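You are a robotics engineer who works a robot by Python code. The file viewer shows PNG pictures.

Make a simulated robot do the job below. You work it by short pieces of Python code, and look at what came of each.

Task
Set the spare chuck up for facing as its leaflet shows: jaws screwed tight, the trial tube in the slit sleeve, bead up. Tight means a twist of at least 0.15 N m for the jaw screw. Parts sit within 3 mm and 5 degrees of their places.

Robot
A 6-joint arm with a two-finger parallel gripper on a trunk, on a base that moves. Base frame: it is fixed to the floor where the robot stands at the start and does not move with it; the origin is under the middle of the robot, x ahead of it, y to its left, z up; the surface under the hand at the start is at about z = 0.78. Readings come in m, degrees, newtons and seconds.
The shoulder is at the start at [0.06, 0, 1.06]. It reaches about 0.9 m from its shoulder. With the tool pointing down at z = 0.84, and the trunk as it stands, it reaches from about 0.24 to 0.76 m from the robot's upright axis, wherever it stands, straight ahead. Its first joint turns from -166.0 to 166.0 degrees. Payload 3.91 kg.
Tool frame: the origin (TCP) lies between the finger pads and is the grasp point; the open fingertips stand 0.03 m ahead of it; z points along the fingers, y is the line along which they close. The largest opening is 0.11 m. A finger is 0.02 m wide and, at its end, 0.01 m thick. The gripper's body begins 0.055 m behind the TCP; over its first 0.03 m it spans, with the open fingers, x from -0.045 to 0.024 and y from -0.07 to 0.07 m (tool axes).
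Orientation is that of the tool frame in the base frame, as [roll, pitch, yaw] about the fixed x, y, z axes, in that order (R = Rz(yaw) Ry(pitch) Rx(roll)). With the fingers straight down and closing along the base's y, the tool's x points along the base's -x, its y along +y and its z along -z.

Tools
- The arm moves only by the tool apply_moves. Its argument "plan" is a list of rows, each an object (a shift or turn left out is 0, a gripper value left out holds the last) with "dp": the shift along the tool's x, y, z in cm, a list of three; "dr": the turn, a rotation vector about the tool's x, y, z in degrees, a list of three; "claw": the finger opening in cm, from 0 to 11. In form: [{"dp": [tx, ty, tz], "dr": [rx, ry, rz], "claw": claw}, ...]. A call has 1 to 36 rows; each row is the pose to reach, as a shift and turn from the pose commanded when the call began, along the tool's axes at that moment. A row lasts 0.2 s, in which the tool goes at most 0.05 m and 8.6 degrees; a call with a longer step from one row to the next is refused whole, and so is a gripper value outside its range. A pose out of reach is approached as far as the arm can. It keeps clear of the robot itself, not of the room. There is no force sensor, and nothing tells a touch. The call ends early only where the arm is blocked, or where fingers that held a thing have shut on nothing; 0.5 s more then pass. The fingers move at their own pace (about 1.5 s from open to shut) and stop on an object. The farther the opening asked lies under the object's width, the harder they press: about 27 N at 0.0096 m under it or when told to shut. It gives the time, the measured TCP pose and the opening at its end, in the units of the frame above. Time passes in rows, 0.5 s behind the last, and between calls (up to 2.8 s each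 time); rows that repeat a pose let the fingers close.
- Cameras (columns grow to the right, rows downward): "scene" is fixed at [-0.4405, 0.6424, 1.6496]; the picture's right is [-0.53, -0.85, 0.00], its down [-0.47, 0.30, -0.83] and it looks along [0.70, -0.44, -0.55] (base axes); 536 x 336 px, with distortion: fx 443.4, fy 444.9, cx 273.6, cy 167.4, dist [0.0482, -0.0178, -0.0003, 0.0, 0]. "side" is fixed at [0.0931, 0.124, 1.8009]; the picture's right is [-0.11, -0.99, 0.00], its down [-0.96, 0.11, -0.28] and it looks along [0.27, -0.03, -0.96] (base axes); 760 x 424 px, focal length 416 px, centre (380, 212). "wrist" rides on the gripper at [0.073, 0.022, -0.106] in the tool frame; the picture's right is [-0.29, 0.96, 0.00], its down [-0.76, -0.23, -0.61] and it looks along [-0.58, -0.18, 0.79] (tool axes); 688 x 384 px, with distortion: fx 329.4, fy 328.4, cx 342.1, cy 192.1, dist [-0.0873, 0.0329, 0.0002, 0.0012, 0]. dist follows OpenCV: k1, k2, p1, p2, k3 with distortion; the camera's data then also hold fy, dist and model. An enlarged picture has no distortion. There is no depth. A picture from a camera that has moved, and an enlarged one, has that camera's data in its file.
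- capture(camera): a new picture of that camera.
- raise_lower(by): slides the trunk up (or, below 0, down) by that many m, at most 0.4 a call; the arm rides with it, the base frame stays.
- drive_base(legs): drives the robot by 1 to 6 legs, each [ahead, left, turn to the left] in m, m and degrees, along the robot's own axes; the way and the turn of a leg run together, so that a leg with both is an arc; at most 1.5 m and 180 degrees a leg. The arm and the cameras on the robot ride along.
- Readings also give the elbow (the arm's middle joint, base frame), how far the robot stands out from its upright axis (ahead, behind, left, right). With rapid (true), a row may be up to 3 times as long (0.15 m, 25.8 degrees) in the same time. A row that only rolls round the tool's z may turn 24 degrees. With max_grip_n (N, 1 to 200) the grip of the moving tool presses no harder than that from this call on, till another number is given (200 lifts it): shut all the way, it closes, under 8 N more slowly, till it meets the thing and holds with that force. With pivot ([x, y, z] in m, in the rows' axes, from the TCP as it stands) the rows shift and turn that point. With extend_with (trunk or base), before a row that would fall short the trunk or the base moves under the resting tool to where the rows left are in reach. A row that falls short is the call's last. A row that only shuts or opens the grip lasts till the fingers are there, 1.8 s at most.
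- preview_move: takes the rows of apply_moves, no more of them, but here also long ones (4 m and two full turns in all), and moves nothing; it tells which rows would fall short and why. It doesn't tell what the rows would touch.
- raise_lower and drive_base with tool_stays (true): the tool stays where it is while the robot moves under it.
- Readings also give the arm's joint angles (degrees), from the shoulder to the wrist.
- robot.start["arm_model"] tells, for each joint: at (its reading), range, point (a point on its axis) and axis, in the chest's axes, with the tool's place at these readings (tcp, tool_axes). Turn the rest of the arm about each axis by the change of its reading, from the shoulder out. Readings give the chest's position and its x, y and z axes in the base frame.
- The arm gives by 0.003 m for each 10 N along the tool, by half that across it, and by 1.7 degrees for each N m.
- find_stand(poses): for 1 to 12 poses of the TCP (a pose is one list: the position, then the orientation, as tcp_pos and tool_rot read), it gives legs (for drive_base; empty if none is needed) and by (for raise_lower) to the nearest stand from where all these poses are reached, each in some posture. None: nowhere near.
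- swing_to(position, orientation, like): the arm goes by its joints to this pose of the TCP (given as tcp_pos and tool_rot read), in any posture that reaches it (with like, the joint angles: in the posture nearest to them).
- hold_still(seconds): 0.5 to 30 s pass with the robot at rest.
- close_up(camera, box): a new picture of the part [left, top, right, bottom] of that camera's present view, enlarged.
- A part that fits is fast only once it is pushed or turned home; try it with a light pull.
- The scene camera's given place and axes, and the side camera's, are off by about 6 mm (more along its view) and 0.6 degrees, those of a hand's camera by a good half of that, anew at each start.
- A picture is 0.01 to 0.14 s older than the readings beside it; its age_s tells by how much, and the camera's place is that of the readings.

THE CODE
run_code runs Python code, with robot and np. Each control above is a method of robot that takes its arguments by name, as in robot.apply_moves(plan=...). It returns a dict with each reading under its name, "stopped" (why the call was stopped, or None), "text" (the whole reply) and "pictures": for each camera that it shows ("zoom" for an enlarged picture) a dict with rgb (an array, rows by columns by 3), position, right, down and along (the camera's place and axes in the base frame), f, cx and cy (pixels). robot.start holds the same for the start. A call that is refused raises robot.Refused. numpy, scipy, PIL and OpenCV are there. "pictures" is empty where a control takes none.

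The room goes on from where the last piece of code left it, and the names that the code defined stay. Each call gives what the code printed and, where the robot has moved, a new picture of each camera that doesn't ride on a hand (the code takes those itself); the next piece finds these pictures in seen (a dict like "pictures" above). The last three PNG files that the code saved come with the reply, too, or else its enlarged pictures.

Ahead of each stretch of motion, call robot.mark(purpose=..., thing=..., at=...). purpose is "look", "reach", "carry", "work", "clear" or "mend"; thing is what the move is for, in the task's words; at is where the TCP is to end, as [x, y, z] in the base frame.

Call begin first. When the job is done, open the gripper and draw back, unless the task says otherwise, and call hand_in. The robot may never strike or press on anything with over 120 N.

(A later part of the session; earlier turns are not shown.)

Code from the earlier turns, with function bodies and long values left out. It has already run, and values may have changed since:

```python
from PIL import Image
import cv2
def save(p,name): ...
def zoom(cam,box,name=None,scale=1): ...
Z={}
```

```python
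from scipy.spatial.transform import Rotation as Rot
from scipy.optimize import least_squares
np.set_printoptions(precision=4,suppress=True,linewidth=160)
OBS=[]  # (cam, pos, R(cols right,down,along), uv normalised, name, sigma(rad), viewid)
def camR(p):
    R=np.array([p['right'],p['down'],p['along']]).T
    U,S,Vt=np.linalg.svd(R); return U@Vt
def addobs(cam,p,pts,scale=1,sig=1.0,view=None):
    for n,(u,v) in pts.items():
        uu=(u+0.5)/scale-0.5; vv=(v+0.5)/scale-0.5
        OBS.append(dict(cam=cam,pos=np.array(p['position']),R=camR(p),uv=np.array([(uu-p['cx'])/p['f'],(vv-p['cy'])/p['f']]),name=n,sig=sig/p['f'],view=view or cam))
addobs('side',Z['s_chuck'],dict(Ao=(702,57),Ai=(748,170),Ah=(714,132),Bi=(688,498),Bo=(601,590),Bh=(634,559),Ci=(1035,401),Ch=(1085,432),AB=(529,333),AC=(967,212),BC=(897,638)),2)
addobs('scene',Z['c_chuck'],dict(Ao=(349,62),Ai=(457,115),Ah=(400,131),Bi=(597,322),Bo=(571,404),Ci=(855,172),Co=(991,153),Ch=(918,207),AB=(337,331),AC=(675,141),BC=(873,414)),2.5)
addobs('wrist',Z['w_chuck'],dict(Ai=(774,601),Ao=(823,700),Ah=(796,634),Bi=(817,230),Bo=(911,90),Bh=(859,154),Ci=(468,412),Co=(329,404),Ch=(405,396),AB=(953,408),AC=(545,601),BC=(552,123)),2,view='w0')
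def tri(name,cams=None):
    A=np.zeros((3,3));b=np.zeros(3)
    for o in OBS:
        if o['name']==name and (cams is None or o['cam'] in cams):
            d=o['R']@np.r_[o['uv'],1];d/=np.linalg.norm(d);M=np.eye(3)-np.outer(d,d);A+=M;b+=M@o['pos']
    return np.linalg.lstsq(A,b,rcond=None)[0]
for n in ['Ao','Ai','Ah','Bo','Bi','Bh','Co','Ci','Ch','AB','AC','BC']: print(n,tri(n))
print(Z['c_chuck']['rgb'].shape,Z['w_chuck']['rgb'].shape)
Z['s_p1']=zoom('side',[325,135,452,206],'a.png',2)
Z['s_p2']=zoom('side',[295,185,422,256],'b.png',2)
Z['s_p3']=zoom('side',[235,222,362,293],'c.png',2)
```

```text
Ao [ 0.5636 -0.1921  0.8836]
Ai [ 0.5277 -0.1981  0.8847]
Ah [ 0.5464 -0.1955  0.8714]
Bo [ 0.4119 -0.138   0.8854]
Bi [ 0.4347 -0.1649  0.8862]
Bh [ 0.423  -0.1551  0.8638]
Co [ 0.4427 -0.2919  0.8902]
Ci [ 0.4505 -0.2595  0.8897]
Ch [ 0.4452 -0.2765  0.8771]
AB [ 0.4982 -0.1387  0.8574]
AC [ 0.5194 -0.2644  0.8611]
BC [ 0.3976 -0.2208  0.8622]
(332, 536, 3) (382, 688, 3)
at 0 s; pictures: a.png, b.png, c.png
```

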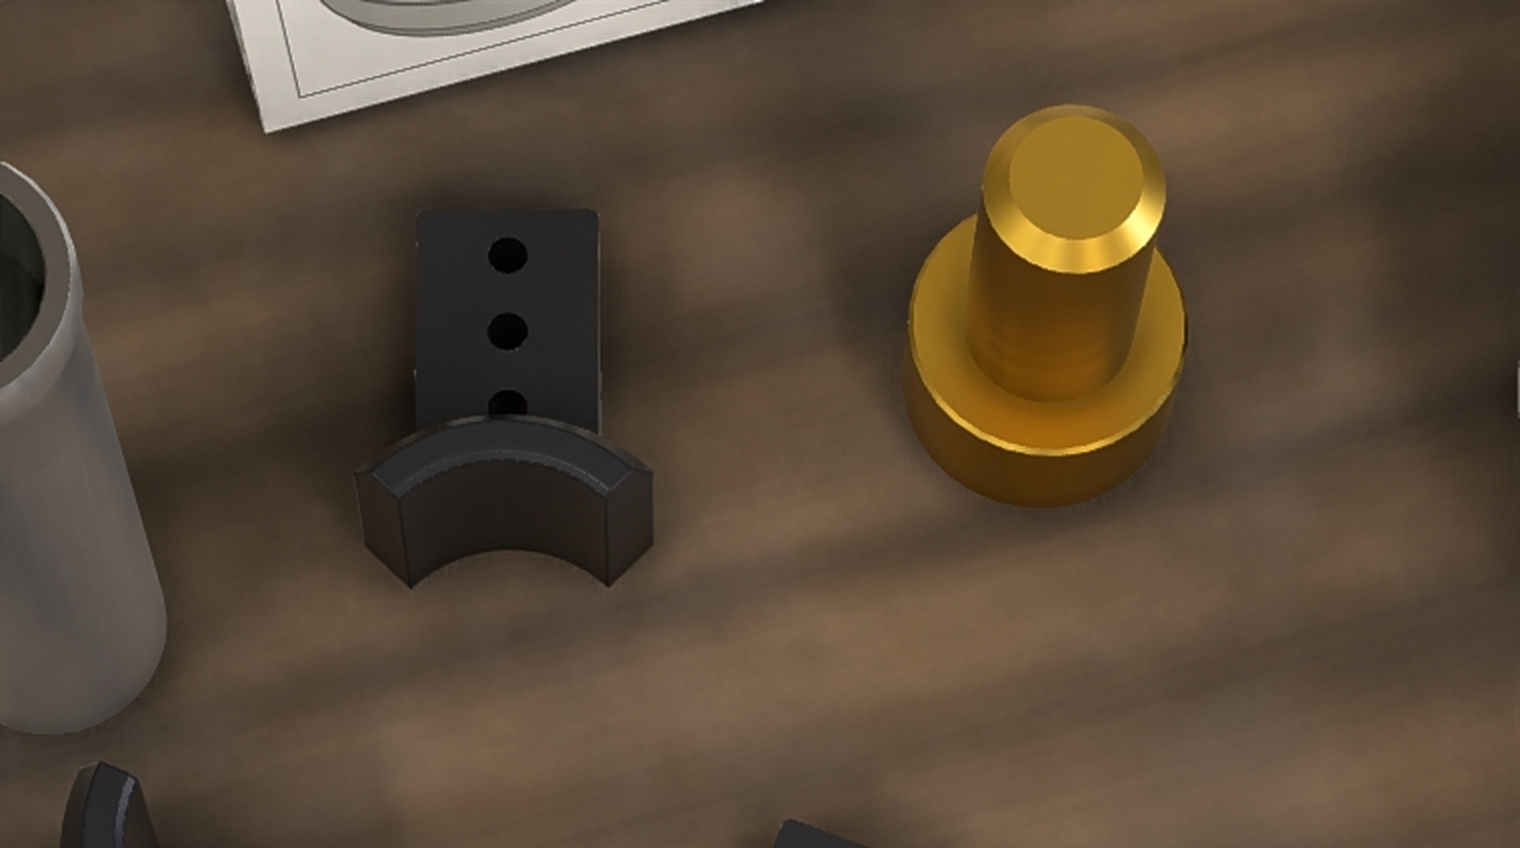

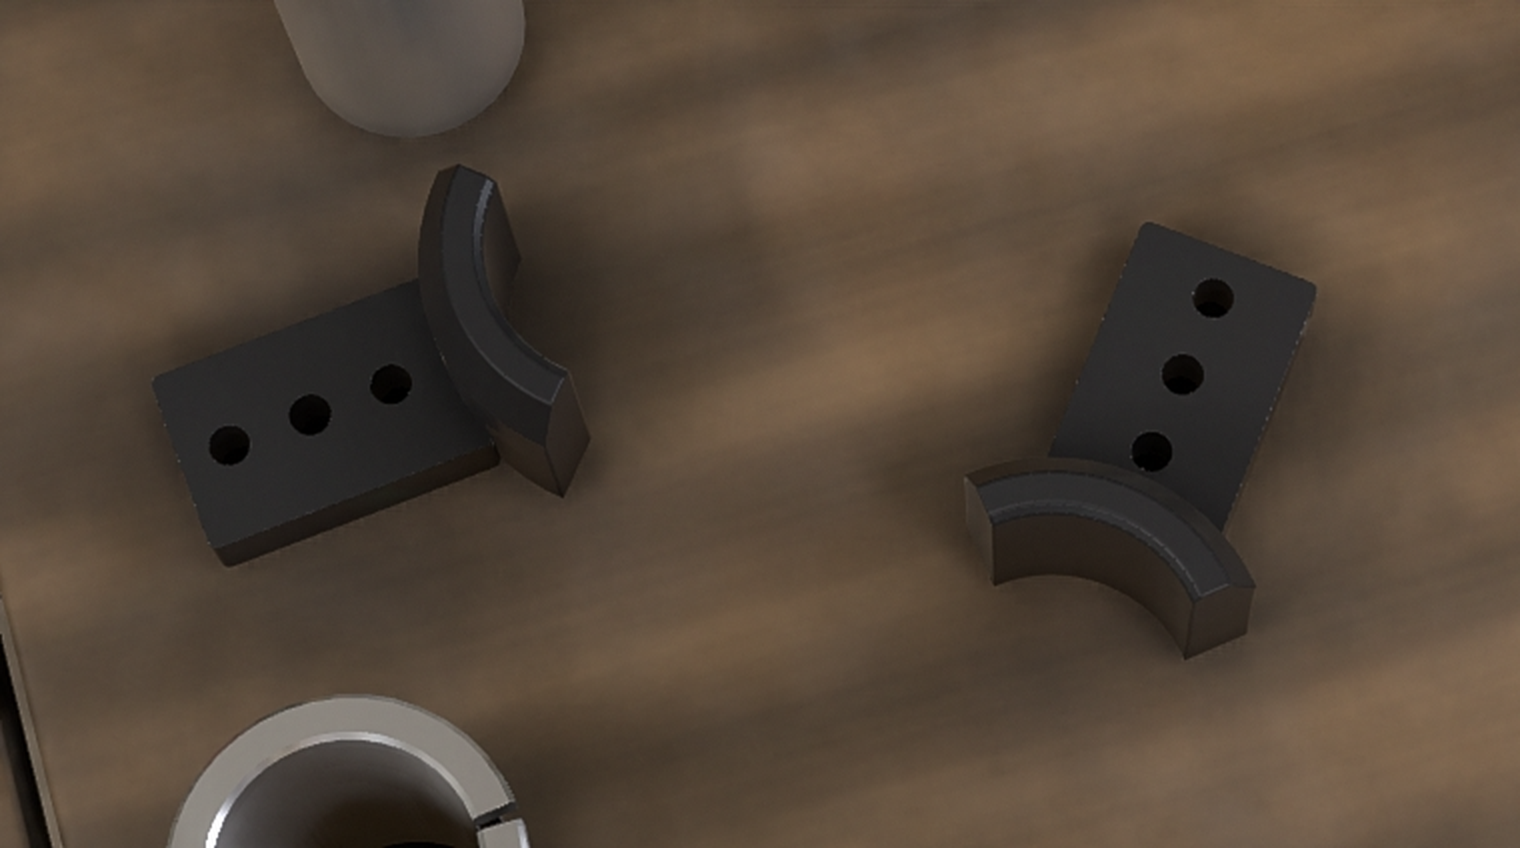

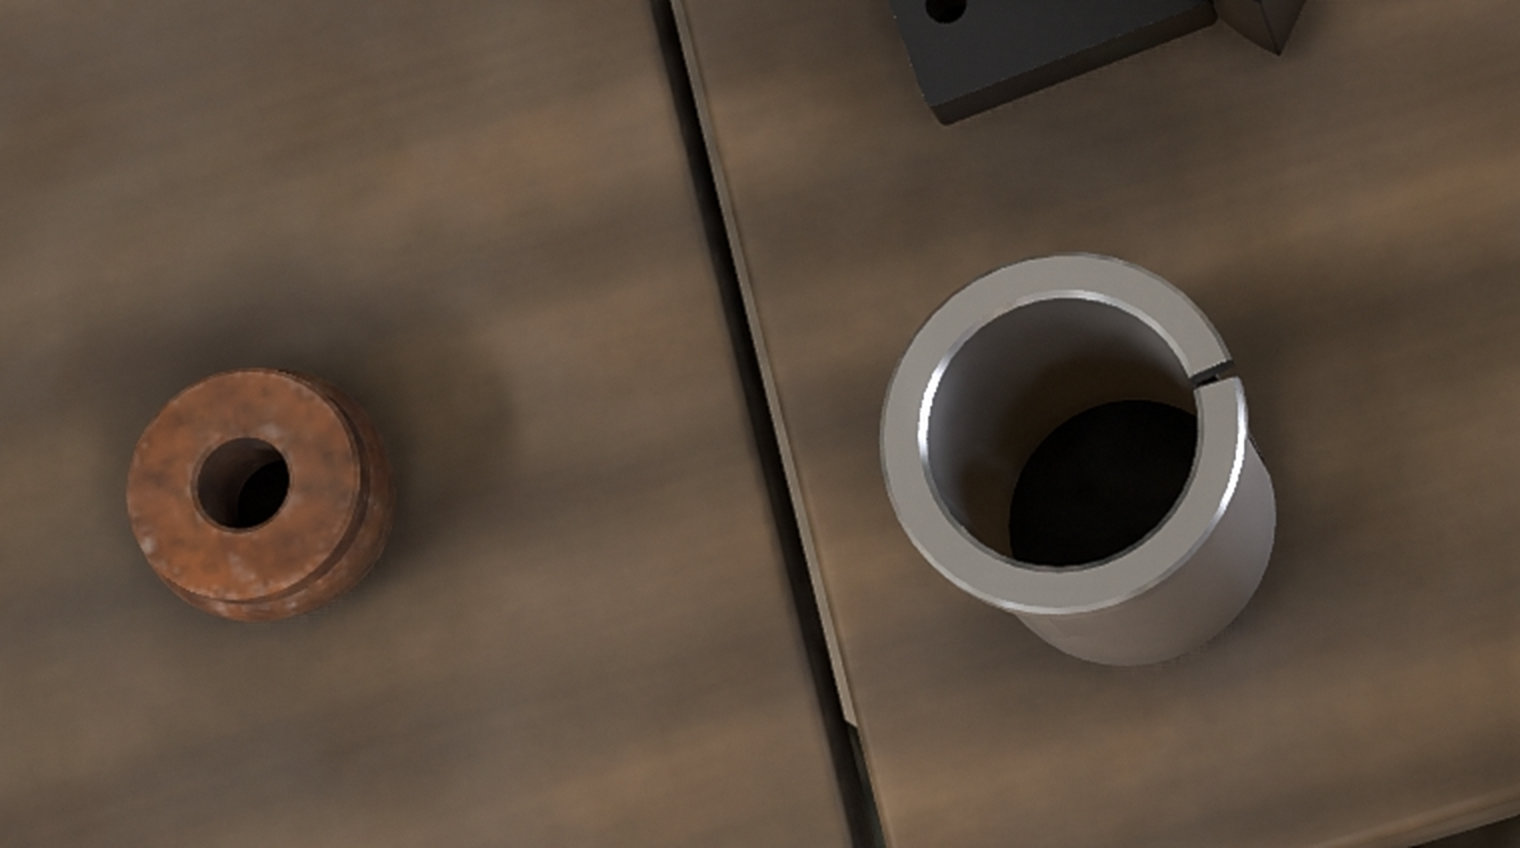

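```python
Z['s_k1']=zoom('side',[230,70,357,141],'a.png',2)
Z['s_k2']=zoom('side',[245,115,372,186],'b.png',2)
Z['w_stop']=zoom('wrist',[460,0,650,106],'c.png',2)
for k in Z: print(k,Z[k]['rgb'].shape,Z[k]['f'],Z[k]['cx'],Z[k]['cy'])
```

```text
s_chuck (424, 760, 3) 1855.3 -133.3 432.9
c_chuck (332, 536, 3) 2380.3 -114.4 157.1
w_chuck (382, 688, 3) 731.4 326.1 442.5
c_parts (332, 536, 3) 1971.1 328.2 32.5
c_parts2 (332, 536, 3) 1975.4 328.3 -188.8
c_key (332, 536, 3) 1847.3 635.7 80.2
s_p1 (424, 760, 3) 2482.5 329.2 459.8
s_p2 (424, 760, 3) 2482.5 508.4 161.2
s_p3 (424, 760, 3) 2482.5 866.7 -59.7
s_k1 (424, 760, 3) 2482.5 896.6 848.0
s_k2 (424, 760, 3) 2482.5 807.0 579.3
w_stop (382, 688, 3) 1081.8 -387.3 670.3
at 0 s; pictures: a.png, b.png, c.png
```

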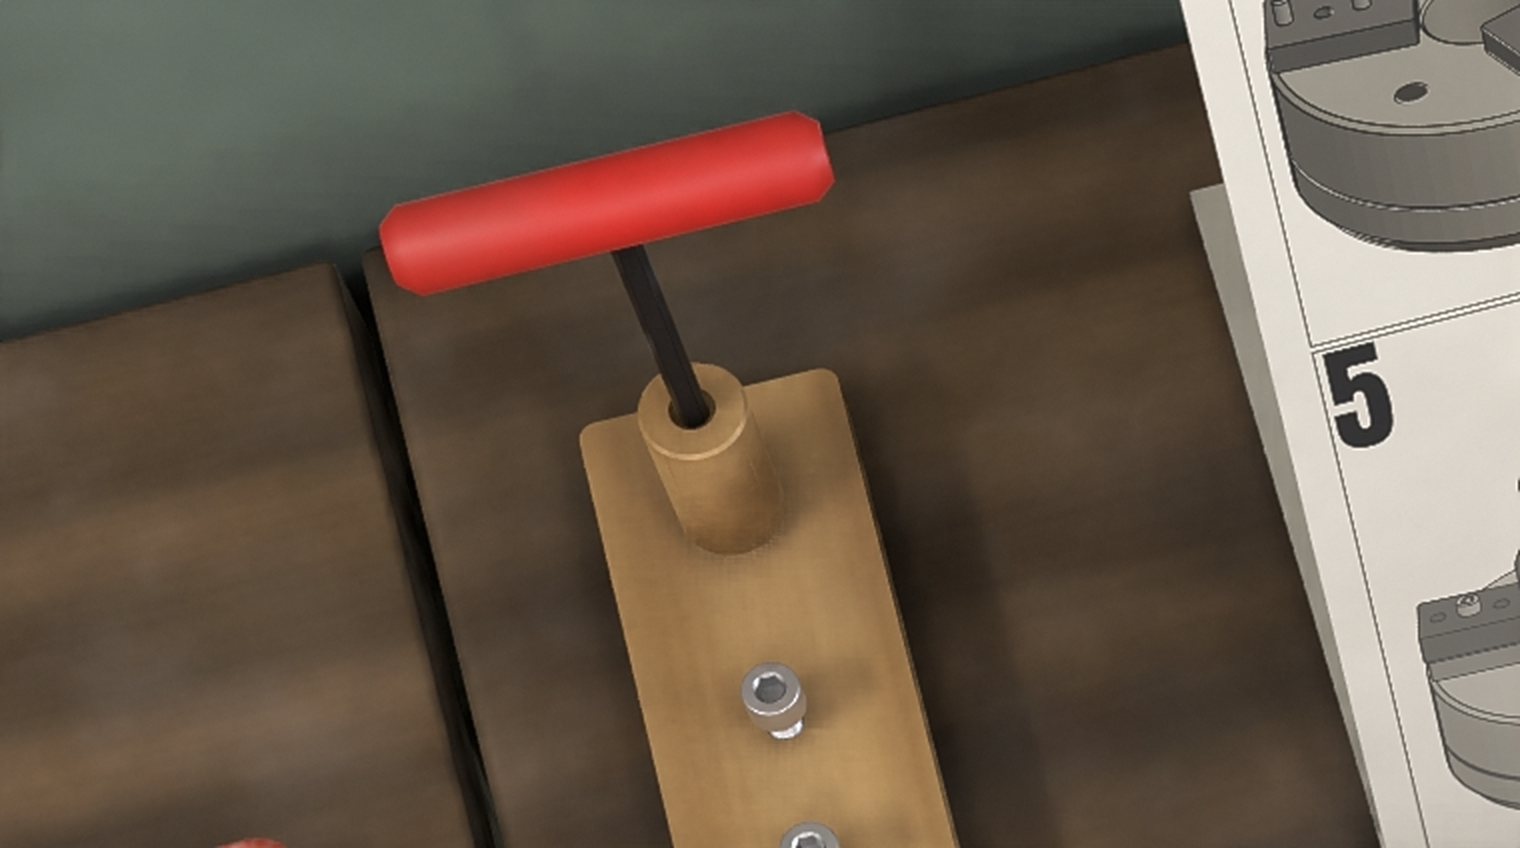

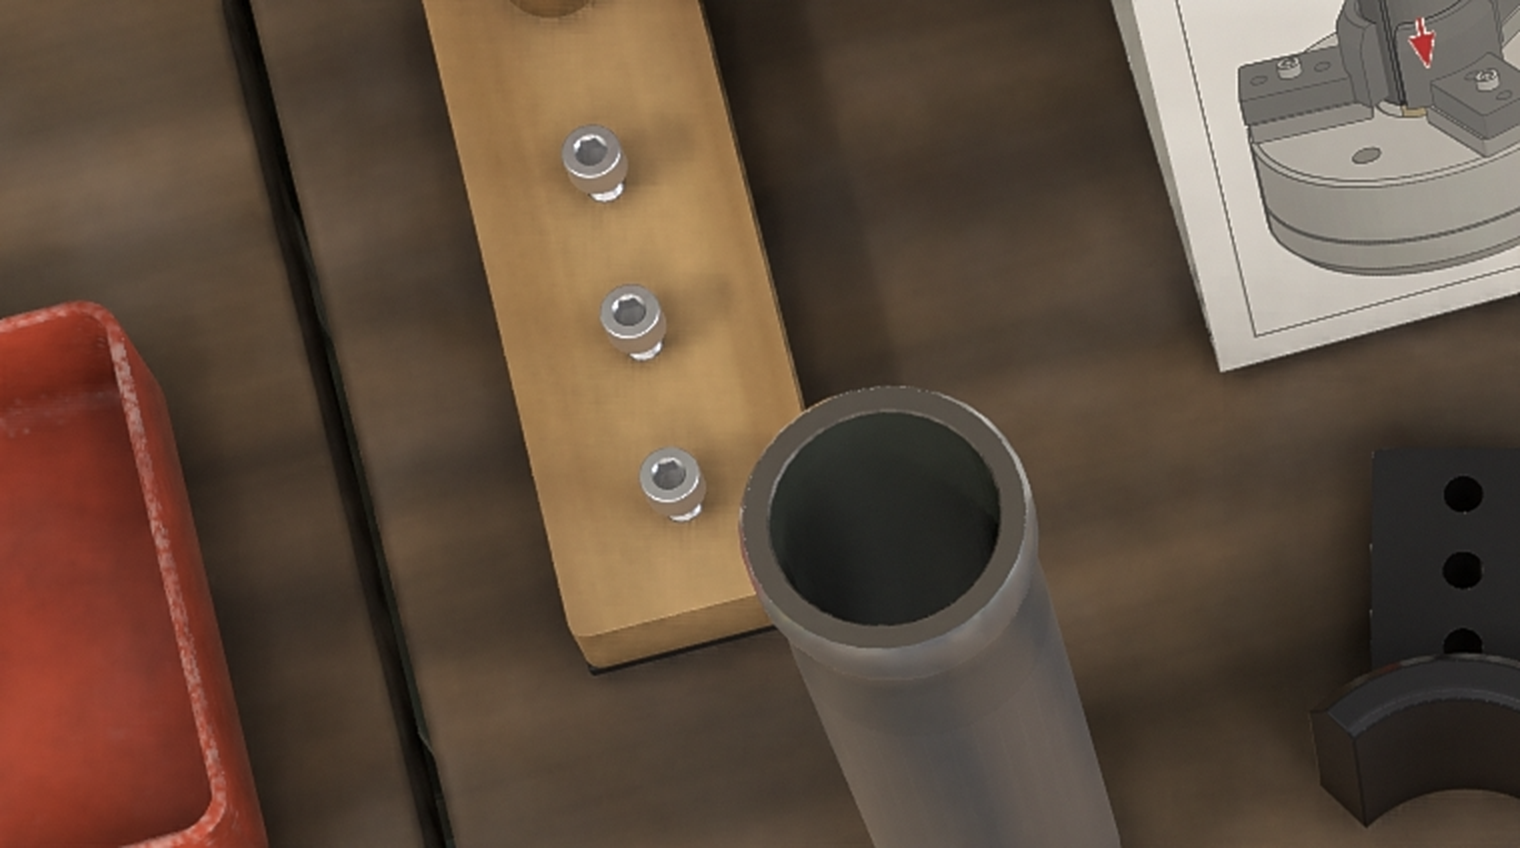

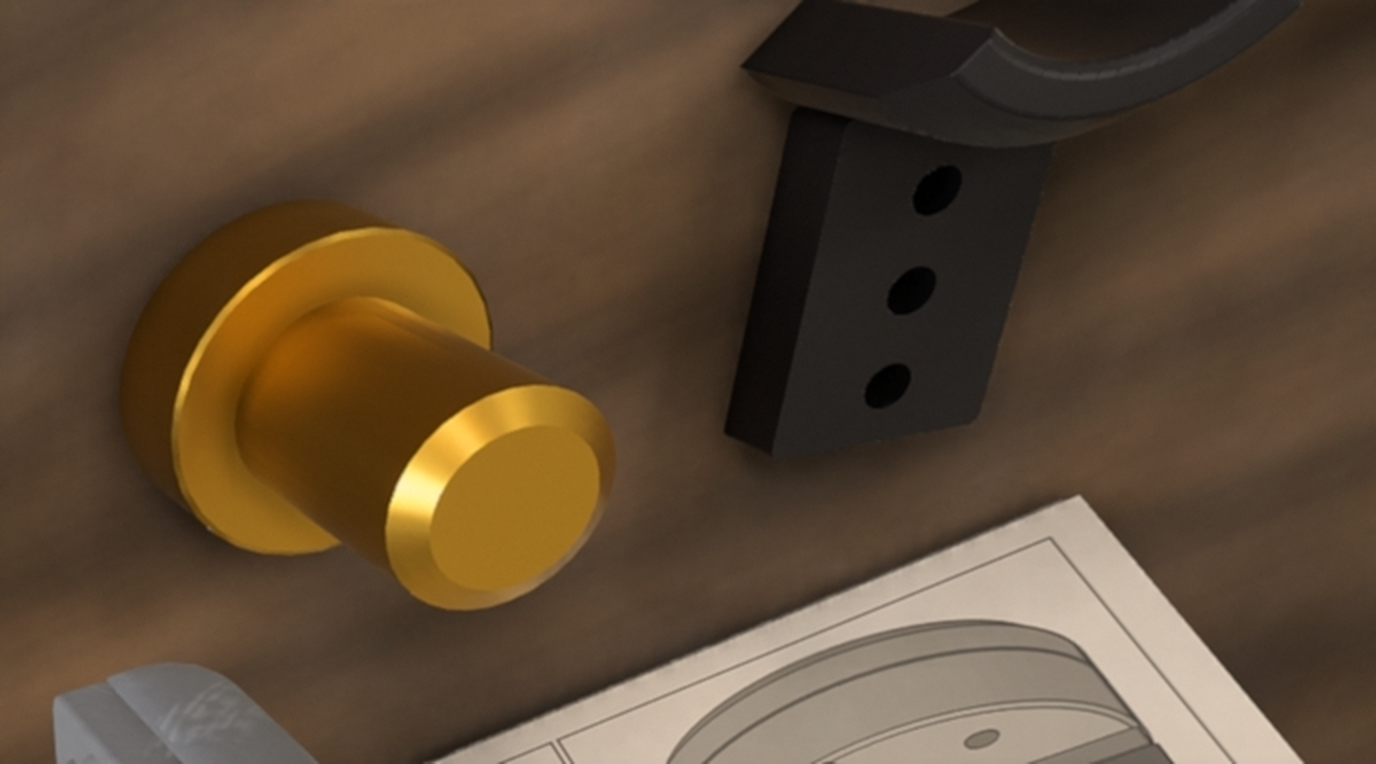

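```python
OBS=[]
def addobs(cam,p,pts,scale=1,sig=0.7,view=None):
    for n,(u,v) in pts.items():
        uu=(u+0.5)/scale; vv=(v+0.5)/scale
        OBS.append(dict(cam=cam,pos=np.array(p['position']),R=camR(p),uv=np.array([(uu-p['cx'])/p['f'],(vv-p['cy'])/p['f']]),name=n,sig=sig/p['f'],view=view or cam))
addobs('side',Z['s_chuck'],dict(Ao=(702,56),Ai=(748,169),Ah=(714,132),Bi=(688,497),Bo=(601,589),Bh=(634,559),Ci=(1035,400),Ch=(1085,432),AB=(529,333),AC=(967,212),BC=(897,638)),2)
addobs('scene',Z['c_chuck'],dict(Ao=(349,62),Ai=(457,115),Ah=(400,131),Bi=(597,322),Bo=(571,404),Ci=(855,172),Co=(991,153),Ch=(918,207),AB=(337,331),AC=(675,141),BC=(873,414)),2.5)
addobs('wrist',Z['w_chuck'],dict(Ai=(774,601),Ao=(823,700),Ah=(796,634),Bi=(817,230),Bo=(911,90),Bh=(859,154),Ci=(468,412),Co=(329,404),Ch=(405,396),AB=(953,408),AC=(545,601),BC=(552,123)),2,view='w0')
addobs('side',Z['s_p1'],dict(J1o=(507,255),J1h=(507,331),stop=(1076,177),LL=(266,132),LF=(300,97),J1bl=(411,587),J1br=(608,586)),2)
addobs('side',Z['s_p2'],dict(J3o=(229,445),J3h=(310,414),J3i=(390,384),J2o=(1213,298),J2h=(1182,374),J2i=(1152,451),J2bl=(994,585),J2br=(1185,659)),2)
addobs('side',Z['s_p3'],dict(slv=(1062,431)),2,sig=1.2)
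addobs('side',Z['s_k1'],dict(hold=(691,408),hand=(607,203)),2,sig=1)
addobs('side',Z['s_k2'],dict(S3=(591,152),S2=(629,312),S1=(669,475),tube=(884,518)),2)
addobs('scene',Z['c_parts'],dict(stop=(940,75),J1o=(535,405),J2o=(1015,622),J1bl=(574,618),J1br=(717,572),tube=(275,137)),2.5)
addobs('scene',Z['c_parts2'],dict(J3o=(345,392),J3h=(397,354),J3i=(448,317),J2bl=(967,306),J2br=(1134,294),slv=(671,328)),2.5)
addobs('scene',Z['c_key'],dict(hold=(518,345),S3=(629,497),S2=(704,558),S1=(783,621),hand=(481,123)),2.5)
addobs('wrist',Z['w_stop'],dict(stop=(515,508),J1i=(937,190),J1h=(911,290),J1o=(887,385),LL=(1079,495),LF=(1050,538)),2,view='w0')
GROUPS=[['J1o','J1h','J1i','J2o','J2h','J2i','J3o','J3h','J3i'],['J1bl','J1br','J2bl','J2br'],['S1','S2','S3']]
CAL={}
def chuckpts(c):
    cx,cy,th,ri,rh,ro,zp,zh,rs,zs=c; out={}
    for k,n in enumerate('ABC'):
        a=th+k*2*np.pi/3; d=np.array([np.cos(a),np.sin(a)])
        out[n+'i']=np.r_[[cx,cy]+ri*d,zp];out[n+'o']=np.r_[[cx,cy]+ro*d,zp];out[n+'h']=np.r_[[cx,cy]+rh*d,zh]
        a+=np.pi/3; out[['AB','BC','AC'][k]]=np.r_[cx+rs*np.cos(a),cy+rs*np.sin(a),zs]
    return out
EXTRA=[]
def BA(verbose=True):
    global CAL,P,CH
    views=sorted({o['view'] for o in OBS if o['cam']=='wrist'})
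    c0=np.array([0.472,-0.208,0.17,0.056,0.074,0.092,0.886,0.872,0.074,0.86])
    cn=set(chuckpts(c0))
    names=sorted({o['name'] for o in OBS}-cn)
    p0=[]
    for n in names:
        os_=[o for o in OBS if o['name']==n]
        if len({o['view'] for o in os_})>1: p0.append(tri(n))
        else:
            o=os_[0];d=o['R']@np.r_[o['uv'],1];p0.append(o['pos']+d*(0.8-o['pos'][2])/d[2])
    p0=np.array(p0)
    keys=['side','scene','wrist']+views
    x0=np.r_[np.zeros(6*len(keys)),c0,p0.ravel()]
    def unpack(x):
        cal={k:x[6*i:6*i+6] for i,k in enumerate(keys)}
        c=x[6*len(keys):6*len(keys)+10]
        pts=chuckpts(c); pts.update(zip(names,x[6*len(keys)+10:].reshape(-1,3)))
        return cal,c,pts
    POS=np.array([o['pos'] for o in OBS]);RR=np.array([o['R'] for o in OBS]);UV=np.array([o['uv'] for o in OBS]);SG=np.array([o['sig'] for o in OBS])
    def res(x):
        cal,c,pts=unpack(x)
        X=np.array([pts[o['name']] for o in OBS])
        D=np.array([cal[o['cam']]+(cal[o['view']] if o['cam']=='wrist' else 0) for o in OBS])
        q=np.einsum('nji,nj->ni',RR,X-POS)-D[:,:3]
        q=Rot.from_rotvec(-D[:,3:]).apply(q)
        r=[((q[:,:2]/q[:,2:]-UV)/SG[:,None]).ravel()]
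        for k in ['side','scene']: r.append(cal[k]/np.r_[0.004,0.004,0.007,[np.radians(0.45)]*3])
        r.append(cal['wrist']/np.r_[0.0025,0.0025,0.004,[np.radians(0.3)]*3])
        for k in views: r.append(cal[k]/np.r_[[0.0004]*3,[np.radians(0.06)]*3])
        for g in GROUPS:
            z=np.array([pts[n][2] for n in g if n in pts]); r.append((z-z.mean())/0.0001)
        r.append((x[6*len(keys)+10:]-p0.ravel())/0.2)
        for f in EXTRA: r.append(np.atleast_1d(f(cal,c,pts)))
        return np.concatenate(r)
    s=least_squares(res,x0,x_scale=0.001,loss='soft_l1',f_scale=2.0)
    CAL,CH,P=unpack(s.x)
    cov=np.linalg.inv(s.jac.T@s.jac); sd=np.sqrt(np.diag(cov))
    if verbose:
        for i,k in enumerate(keys): print(k,CAL[k][:3]*1000,np.degrees(CAL[k][3:]),'sd',(sd[6*i:6*i+3]*1000).round(2))
        print('chuck',CH,np.degrees(CH[2]),'sd',sd[6*len(keys):6*len(keys)+10])
        for i,n in enumerate(names): print(n,P[n],(sd[6*len(keys)+10+3*i:][:3]*1000).round(1))
    r=s.fun[:2*len(OBS)].reshape(-1,2); print('rms',np.sqrt((r**2).mean()),[(o['view'],o['name'],e.round(1)) for o,e in zip(OBS,r) if np.abs(e).max()>2.2])
BA()
```

```text
side [ 1.7996 -0.2139  1.2247] [ 0.1861 -0.1413 -0.2437] sd [2.63 2.71 3.8 ]
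scene [-2.1474  4.7559  2.7961] [0.1556 0.5348 0.6924] sd [3.3  3.47 5.81]
wrist [-0.278   1.1145 -3.4301] [ 0.4065  0.253  -0.2572] sd [2.27 2.25 3.83]
w0 [-0.0071  0.0279 -0.0316] [ 0.0135  0.0094 -0.0095] sd [0.4 0.4 0.4]
chuck [ 0.4688 -0.2095  0.1804  0.0566  0.0745  0.0924  0.8857  0.8737  0.0745  0.8601] 10.334184657338566 sd [0.0037 0.0029 0.0035 0.0004 0.0005 0.0006 0.0047 0.0048 0.0005 0.0048]
J1bl [0.4685 0.1377 0.7822] [3.6 2.8 5.1]
J1br [0.4641 0.095  0.7822] [3.6 2.7 5.1]
J1h [0.5187 0.1112 0.7998] [3.8 2.8 5.1]
J1i [0.501  0.113  0.7998] [3.7 2.8 5.1]
J1o [0.5365 0.1095 0.7998] [3.9 2.9 5.1]
J2bl [0.3312 0.1028 0.7822] [3.2 2.6 5.1]
J2br [0.3112 0.0647 0.7822] [3.1 2.6 5.1]
J2h [0.3679 0.0594 0.7998] [3.2 2.6 5.1]
J2i [0.3521 0.0675 0.7998] [3.2 2.6 5.1]
J2o [0.3837 0.0511 0.7998] [3.3 2.6 5.1]
J3h [0.3786 0.2413 0.7998] [3.3 2.9 5.1]
J3i [0.3833 0.2243 0.7998] [3.3 2.9 5.1]
J3o [0.3737 0.2586 0.7998] [3.3 3.  5.1]
LF [0.582  0.1514 0.7936] [4.1 3.  5.2]
LL [0.5772 0.1599 0.7875] [4.1 3.  5.2]
S1 [0.5498 0.2783 0.8204] [3.9 3.3 5. ]
S2 [0.5889 0.2849 0.8204] [4.1 3.3 5. ]
S3 [0.6281 0.2913 0.8204] [4.3 3.4 5. ]
hand [0.6825 0.3006 0.9255] [4.5 3.5 4.6]
hold [0.6829 0.3004 0.8466] [4.6 3.5 5. ]
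slv [0.2643 0.2298 0.8907] [2.9 2.7 4.6]
stop [ 0.5012 -0.0037  0.8901] [3.6 2.6 4.6]
tube [0.4673 0.2162 0.9704] [3.4 2.8 4.3]
rms 0.34996230089225133 []
at 0 s; pictures: none, as the robot has not moved
```

```python
def campose(cam,p,view=None):
    D=CAL[cam]+(CAL[view] if view in CAL else 0)
    R=camR(p); return np.array(p['position'])+R@D[:3], R@Rot.from_rotvec(D[3:]).as_matrix()
def proj(cam,p,X,scale=1,view=None):
    c,R=campose(cam,p,view); q=(np.atleast_2d(X)-c)@R
    return (q[:,:2]/q[:,2:]*p['f']+[p['cx'],p['cy']])*scale-0.5
def ray(cam,p,uv,scale=1,view=None):
    c,R=campose(cam,p,view); u=(np.array(uv,float)+0.5)/scale
    d=R@np.array([(u[0]-p['cx'])/p['f'],(u[1]-p['cy'])/p['f'],1]); return c,d/np.linalg.norm(d)
def back(cam,p,uv,z,scale=1,view=None):
    c,d=ray(cam,p,uv,scale,view); return c+d*(z-c[2])/d[2]
def tri2(*rays):
    A=np.zeros((3,3));b=np.zeros(3)
    for c,d in rays: M=np.eye(3)-np.outer(d,d);A+=M;b+=M@c
    return np.linalg.solve(A,b)
def circ(c,r,z=None,a0=0,a1=360,n=72):
    a=np.radians(np.linspace(a0,a1,n)); return np.c_[c[0]+r*np.cos(a),c[1]+r*np.sin(a),np.full(n,c[2] if z is None else z)]
def overlay(cam,p,curves,name,scale=2,view=None,gamma=1):
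    im=np.array(Image.fromarray(p['rgb']).resize((int(p['rgb'].shape[1]*scale),int(p['rgb'].shape[0]*scale)),Image.LANCZOS))
    if gamma!=1: im=(255*(im/255.)**gamma).astype(np.uint8)
    cols=[(0,255,0),(255,0,255),(0,255,255),(255,60,60),(255,255,0)]
    for i,cv in enumerate(curves):
        uv=proj(cam,p,cv,scale,view)
        if np.abs(uv).max()>1e5: continue
        if len(uv)==1: cv2.drawMarker(im,tuple(np.round(uv[0]).astype(int).tolist()),cols[i%5],cv2.MARKER_CROSS,12,1)
        else: cv2.polylines(im,[np.round(uv*16).astype(np.int32)],False,cols[i%5],1,cv2.LINE_AA,4)
    Image.fromarray(im).save(name)
zt=0.782
def jawcurves(h,ang,z0,H=0.056):
    d=np.array([np.cos(ang),np.sin(ang),0]);n=np.array([-d[1],d[0],0]);c=np.r_[h[:2],z0]-0.0745*d;up=np.array([0,0,1.])
    a=np.degrees(ang)
    rect=np.array([c+d*r+n*s+up*0.018 for r,s in [(0.042,.02),(0.103,.02),(0.103,-.02),(0.042,-.02)]])
    return [rect,circ(c,0.031,z0,a-44,a+44),circ(c,0.046,z0,a-44,a+44),circ(c,0.033,z0+H,a-44,a+44),circ(c,0.046,z0+H-0.01,a-44,a+44)]+[circ(c+d*r,0.0045,z0+0.018) for r in (0.0565,0.0745,0.0925)]
def jang(n): v=P[n+'o']-P[n+'i']; return np.arctan2(v[1],v[0])
cur=[circ(P['stop'],0.018,0.885),circ(P['stop'],0.03,zt),circ(P['stop'],0.03,zt+0.034),circ(P['tube'],0.026),circ(P['tube'],0.025,zt),circ(P['tube'],0.0205),circ(P['slv'],0.034),circ(P['slv'],0.0255),circ(P['slv'],0.0305,zt)]
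for n in ['J1','J2','J3']: cur+=jawcurves(P[n+'h'],jang(n),zt); print(n,np.degrees(jang(n)))
cur+=[circ(CH,0.031,0.86),circ(CH,0.031,0.80),circ(CH,0.105,0.858)]
overlay('scene',Z['c_parts'],cur,'a.png',2.5,gamma=.7);overlay('scene',Z['c_parts2'],cur,'b.png',2.5,gamma=.7);overlay('wrist',Z['w_chuck'],cur,'c.png',2,'w0')
```

```text
J1 -5.6359413636930835
J2 -27.49647994302291
J3 105.6201915703932
at 0 s; pictures: a.png, b.png, c.png
```

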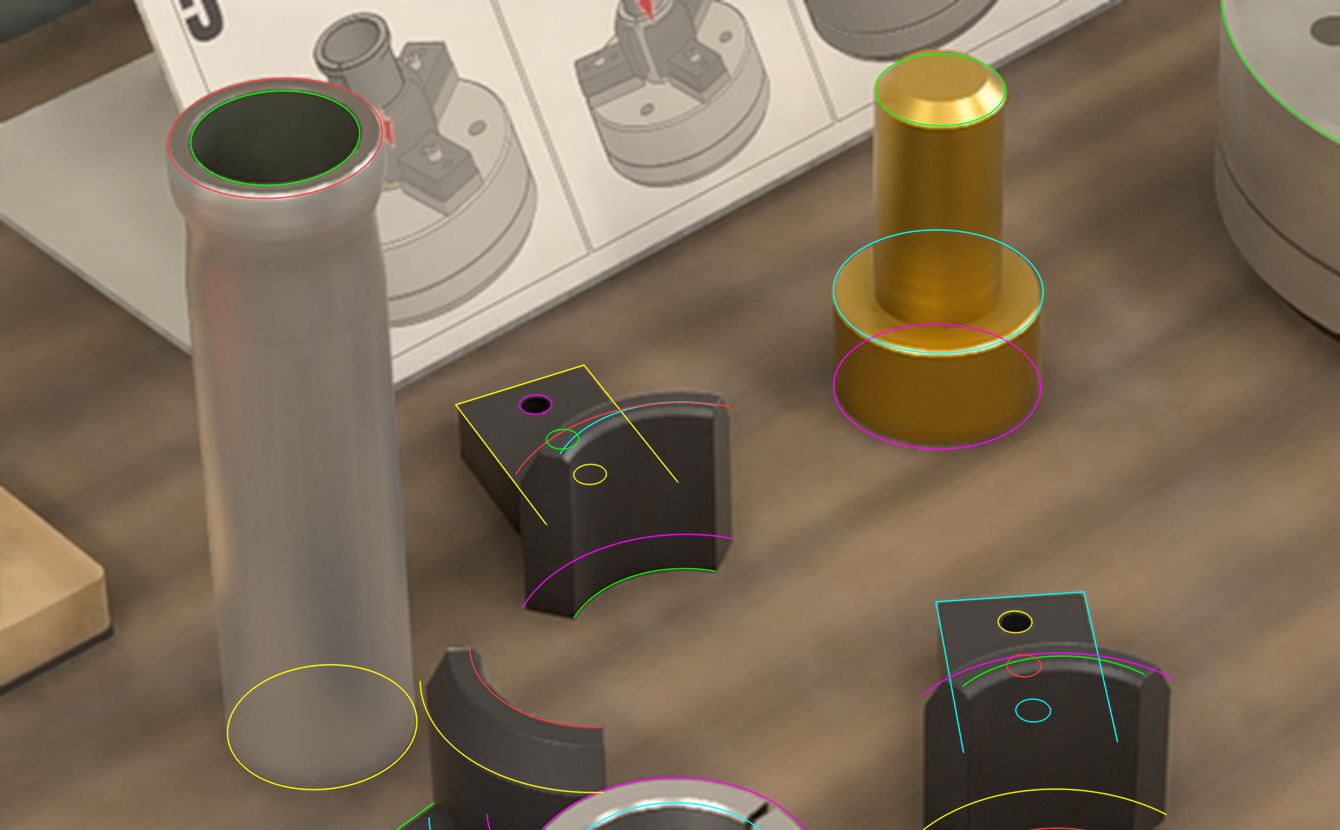

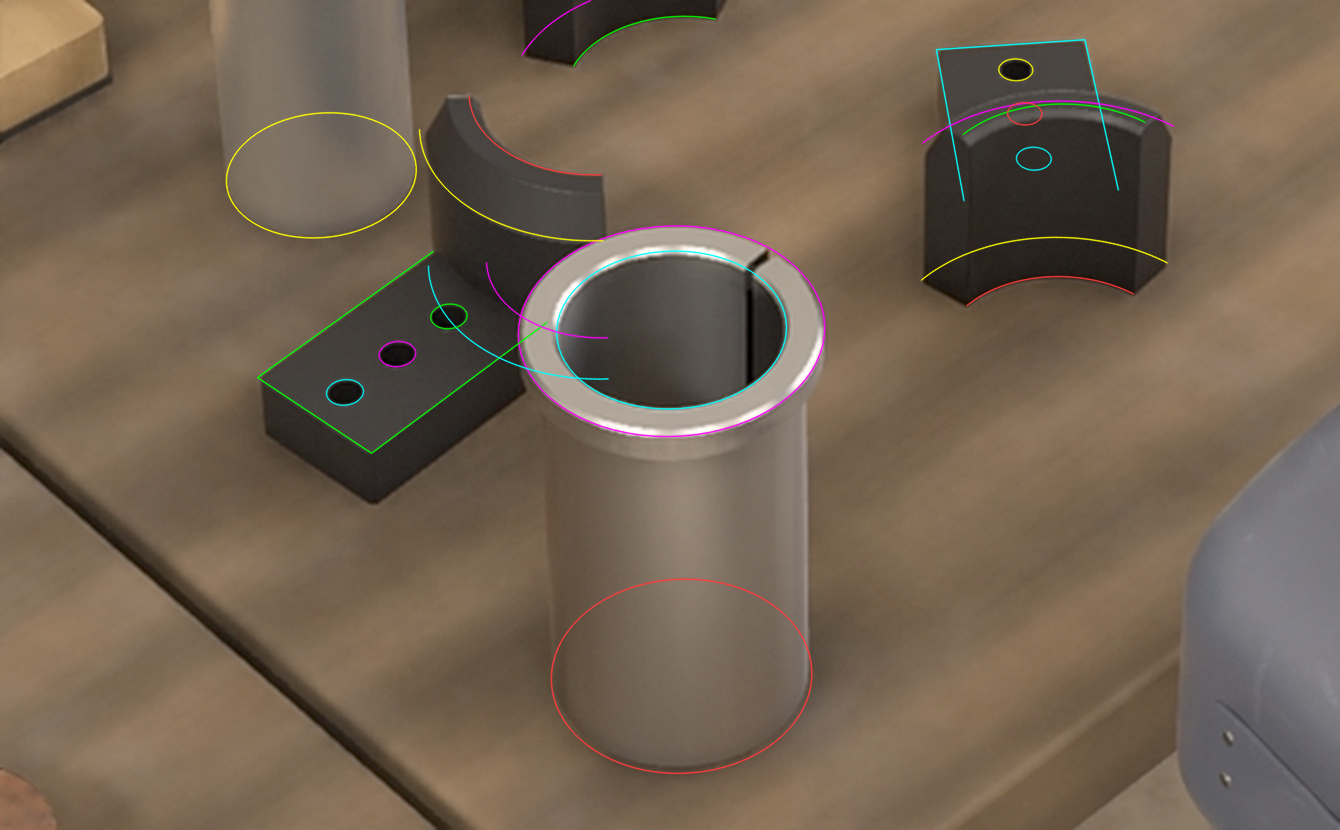

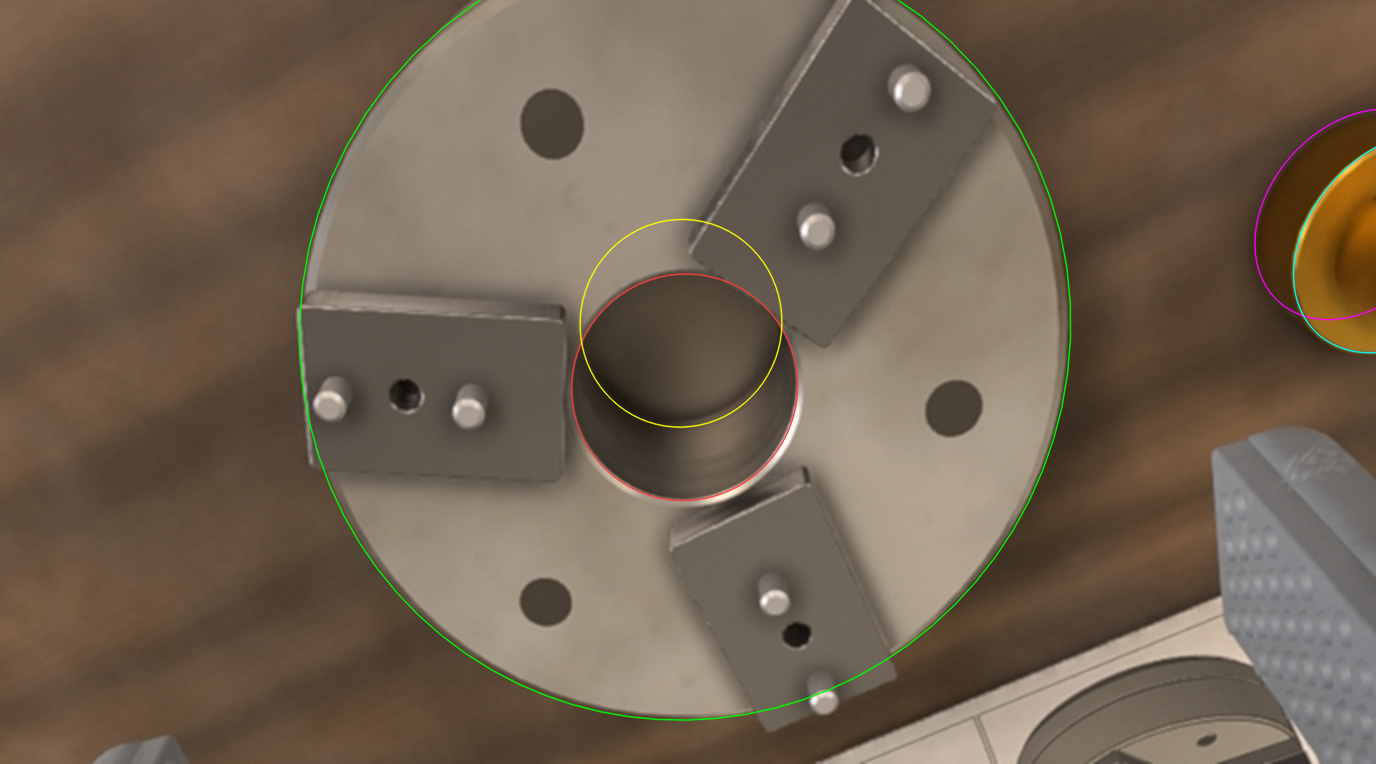

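```python
Z['w_fL']=zoom('wrist',[120,145,320,285],'a.png',2)
Z['w_fR']=zoom('wrist',[430,80,630,215],'b.png',2)
Z['c_grip']=zoom('scene',[300,25,440,110],'c.png',2.5)
```

```text
at 0 s; pictures: a.png, b.png, c.png
```

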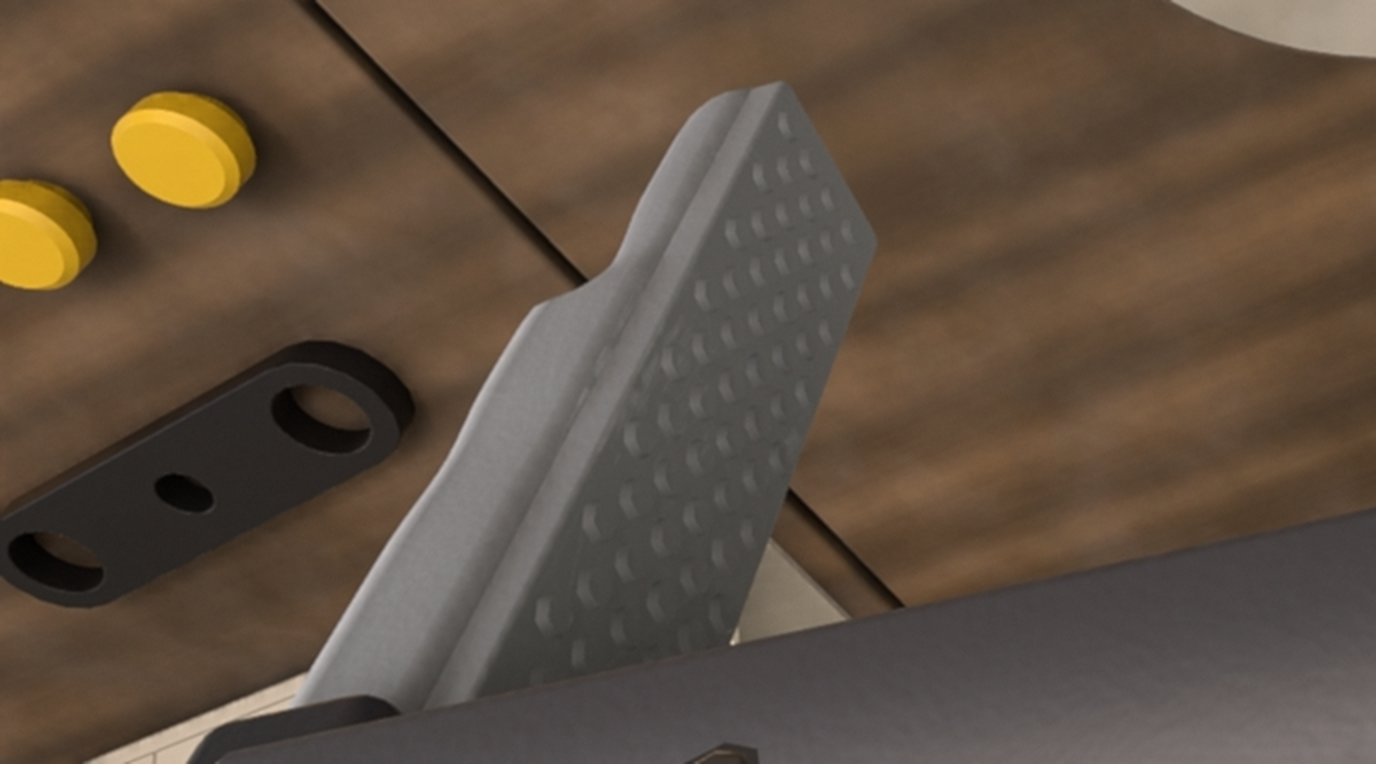

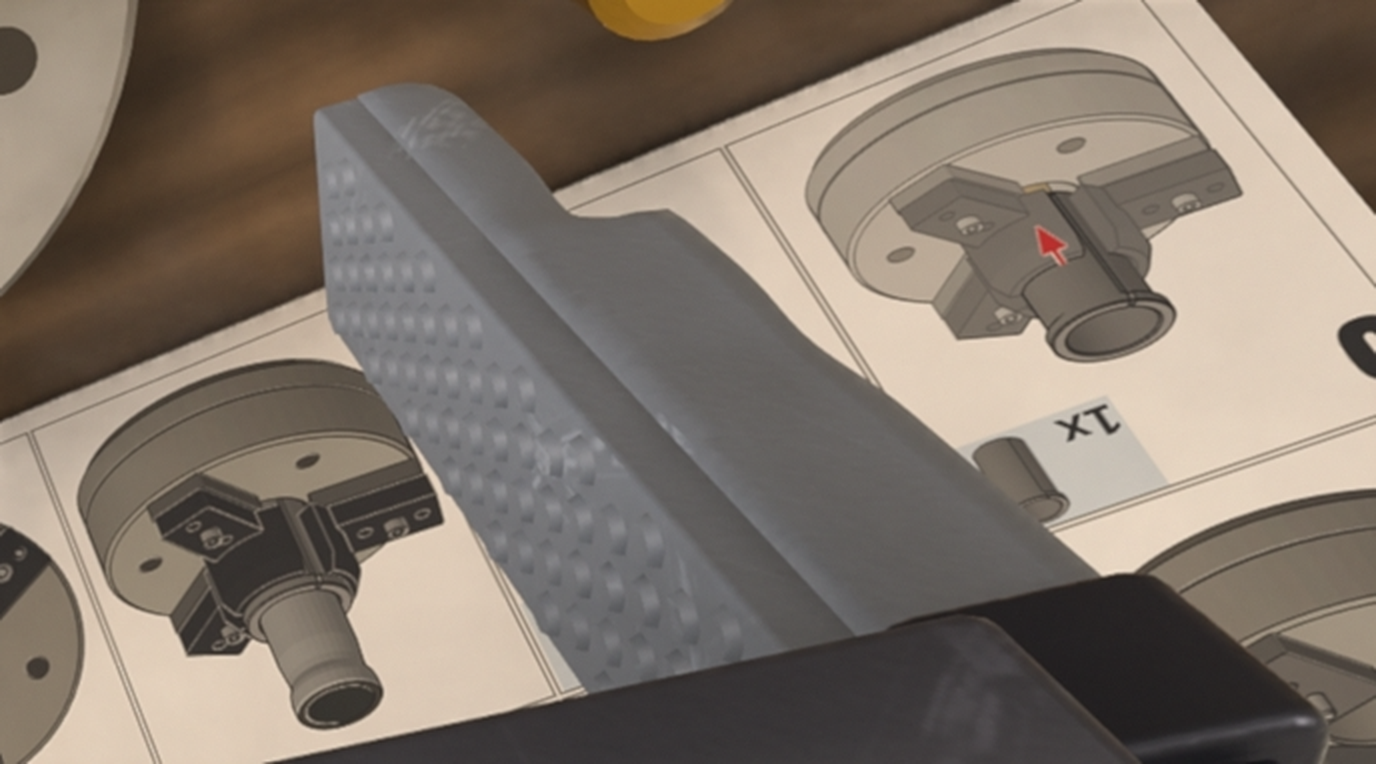

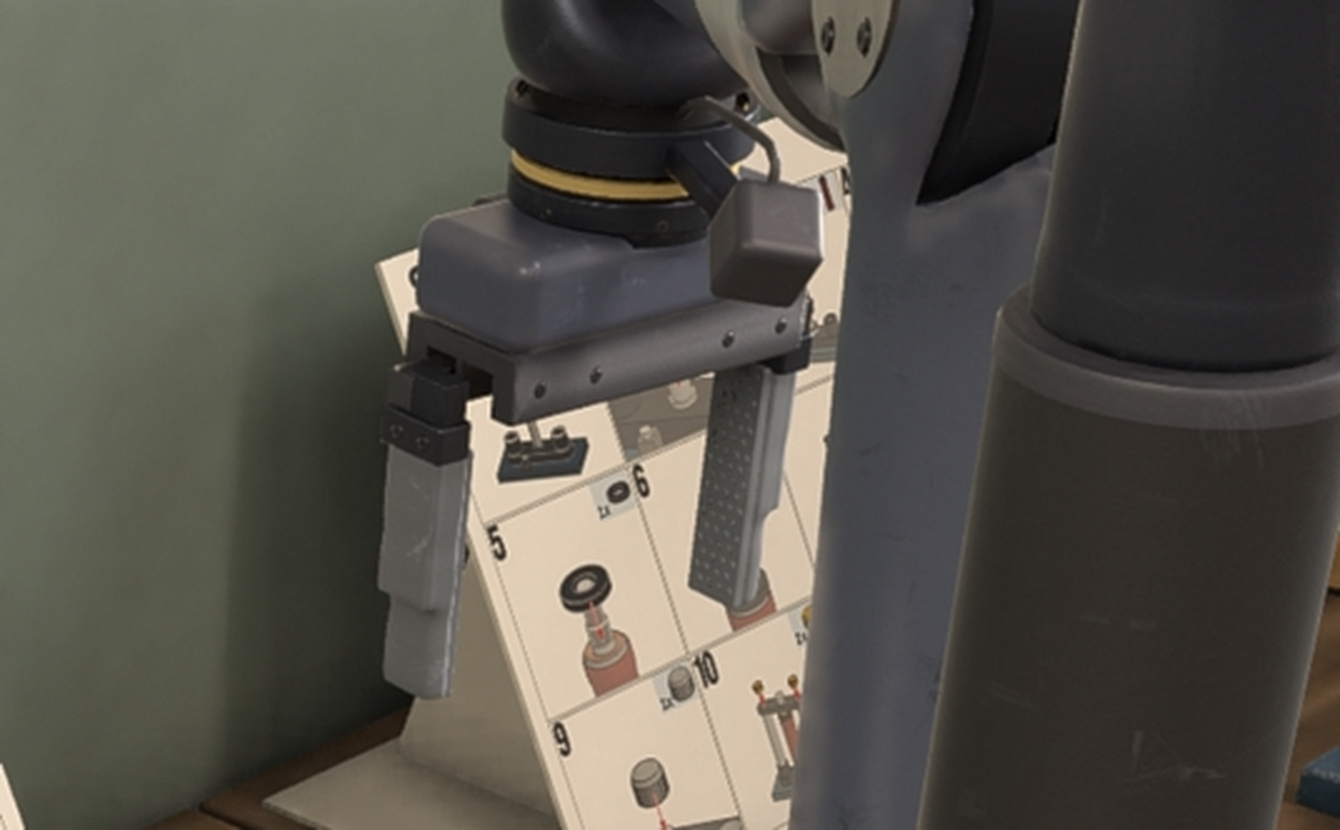

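```python
def Rtool(r): return Rot.from_euler('xyz',r['tool_rot'],degrees=True).as_matrix()
def Rdown(psi):
    a=np.radians(psi); x=np.array([np.cos(a),np.sin(a),0]); z=np.array([0,0,-1.]); return np.c_[x,np.cross(z,x),z]
r0=robot.start; T0=np.array(r0['tcp_pos']); R0=Rtool(r0)
def box(x0,x1,y0,y1,z0,z1):
    a=np.array([[x0,y0,z0],[x1,y0,z0],[x1,y1,z0],[x0,y1,z0],[x0,y0,z0],[x0,y0,z1],[x1,y0,z1],[x1,y0,z0],[x1,y0,z1],[x1,y1,z1],[x1,y1,z0],[x1,y1,z1],[x0,y1,z1],[x0,y1,z0],[x0,y1,z1],[x0,y0,z1]]);return a
G=[box(-.024,.024,-.058,.058,-.055,-.078),box(-.03,.03,-.055,.055,-.078,-.112),box(-.01,.01,.055,.065,.03,-.04),box(-.01,.01,-.055,-.065,.03,-.04),circ([0,0,-.14],.04),np.array([[.073,.022,-.106]])]
cur=[T0+g@R0.T for g in G]
overlay('scene',Z['c_grip'],cur,'a.png',2.5)
Z['s_grip']=zoom('side',[480,40,640,140]); overlay('side',Z['s_grip'],cur,'b.png',2)
for k,y,pts in [('w_fL',-.055,[(786,82),(877,240)]),('w_fR',.055,[(314,113),(331,325)])]:
    for uv in pts:
        c,d=ray('wrist',Z[k],uv,2); c=R0.T@(c-T0); d=R0.T@d; print(c+d*(y-c[1])/d[1], c+d*(0.03-c[2])/d[2])
ps=robot.start['pictures']['side']; pc=zoom('scene',[160,50,360,210]); save(cv2.resize(pc['rgb'],None,fx=2,fy=2),'c.png')
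```

```text
[ 0.0067 -0.055   0.0354] [ 0.0092 -0.0521  0.03  ]
[-0.0133 -0.055   0.0355] [-0.0099 -0.052   0.03  ]
[0.0177 0.055  0.0129] [0.0097 0.0596 0.03  ]
[0.0009 0.055  0.0121] [-0.01    0.0599  0.03  ]
at 0 s; pictures: a.png, b.png, c.png
```

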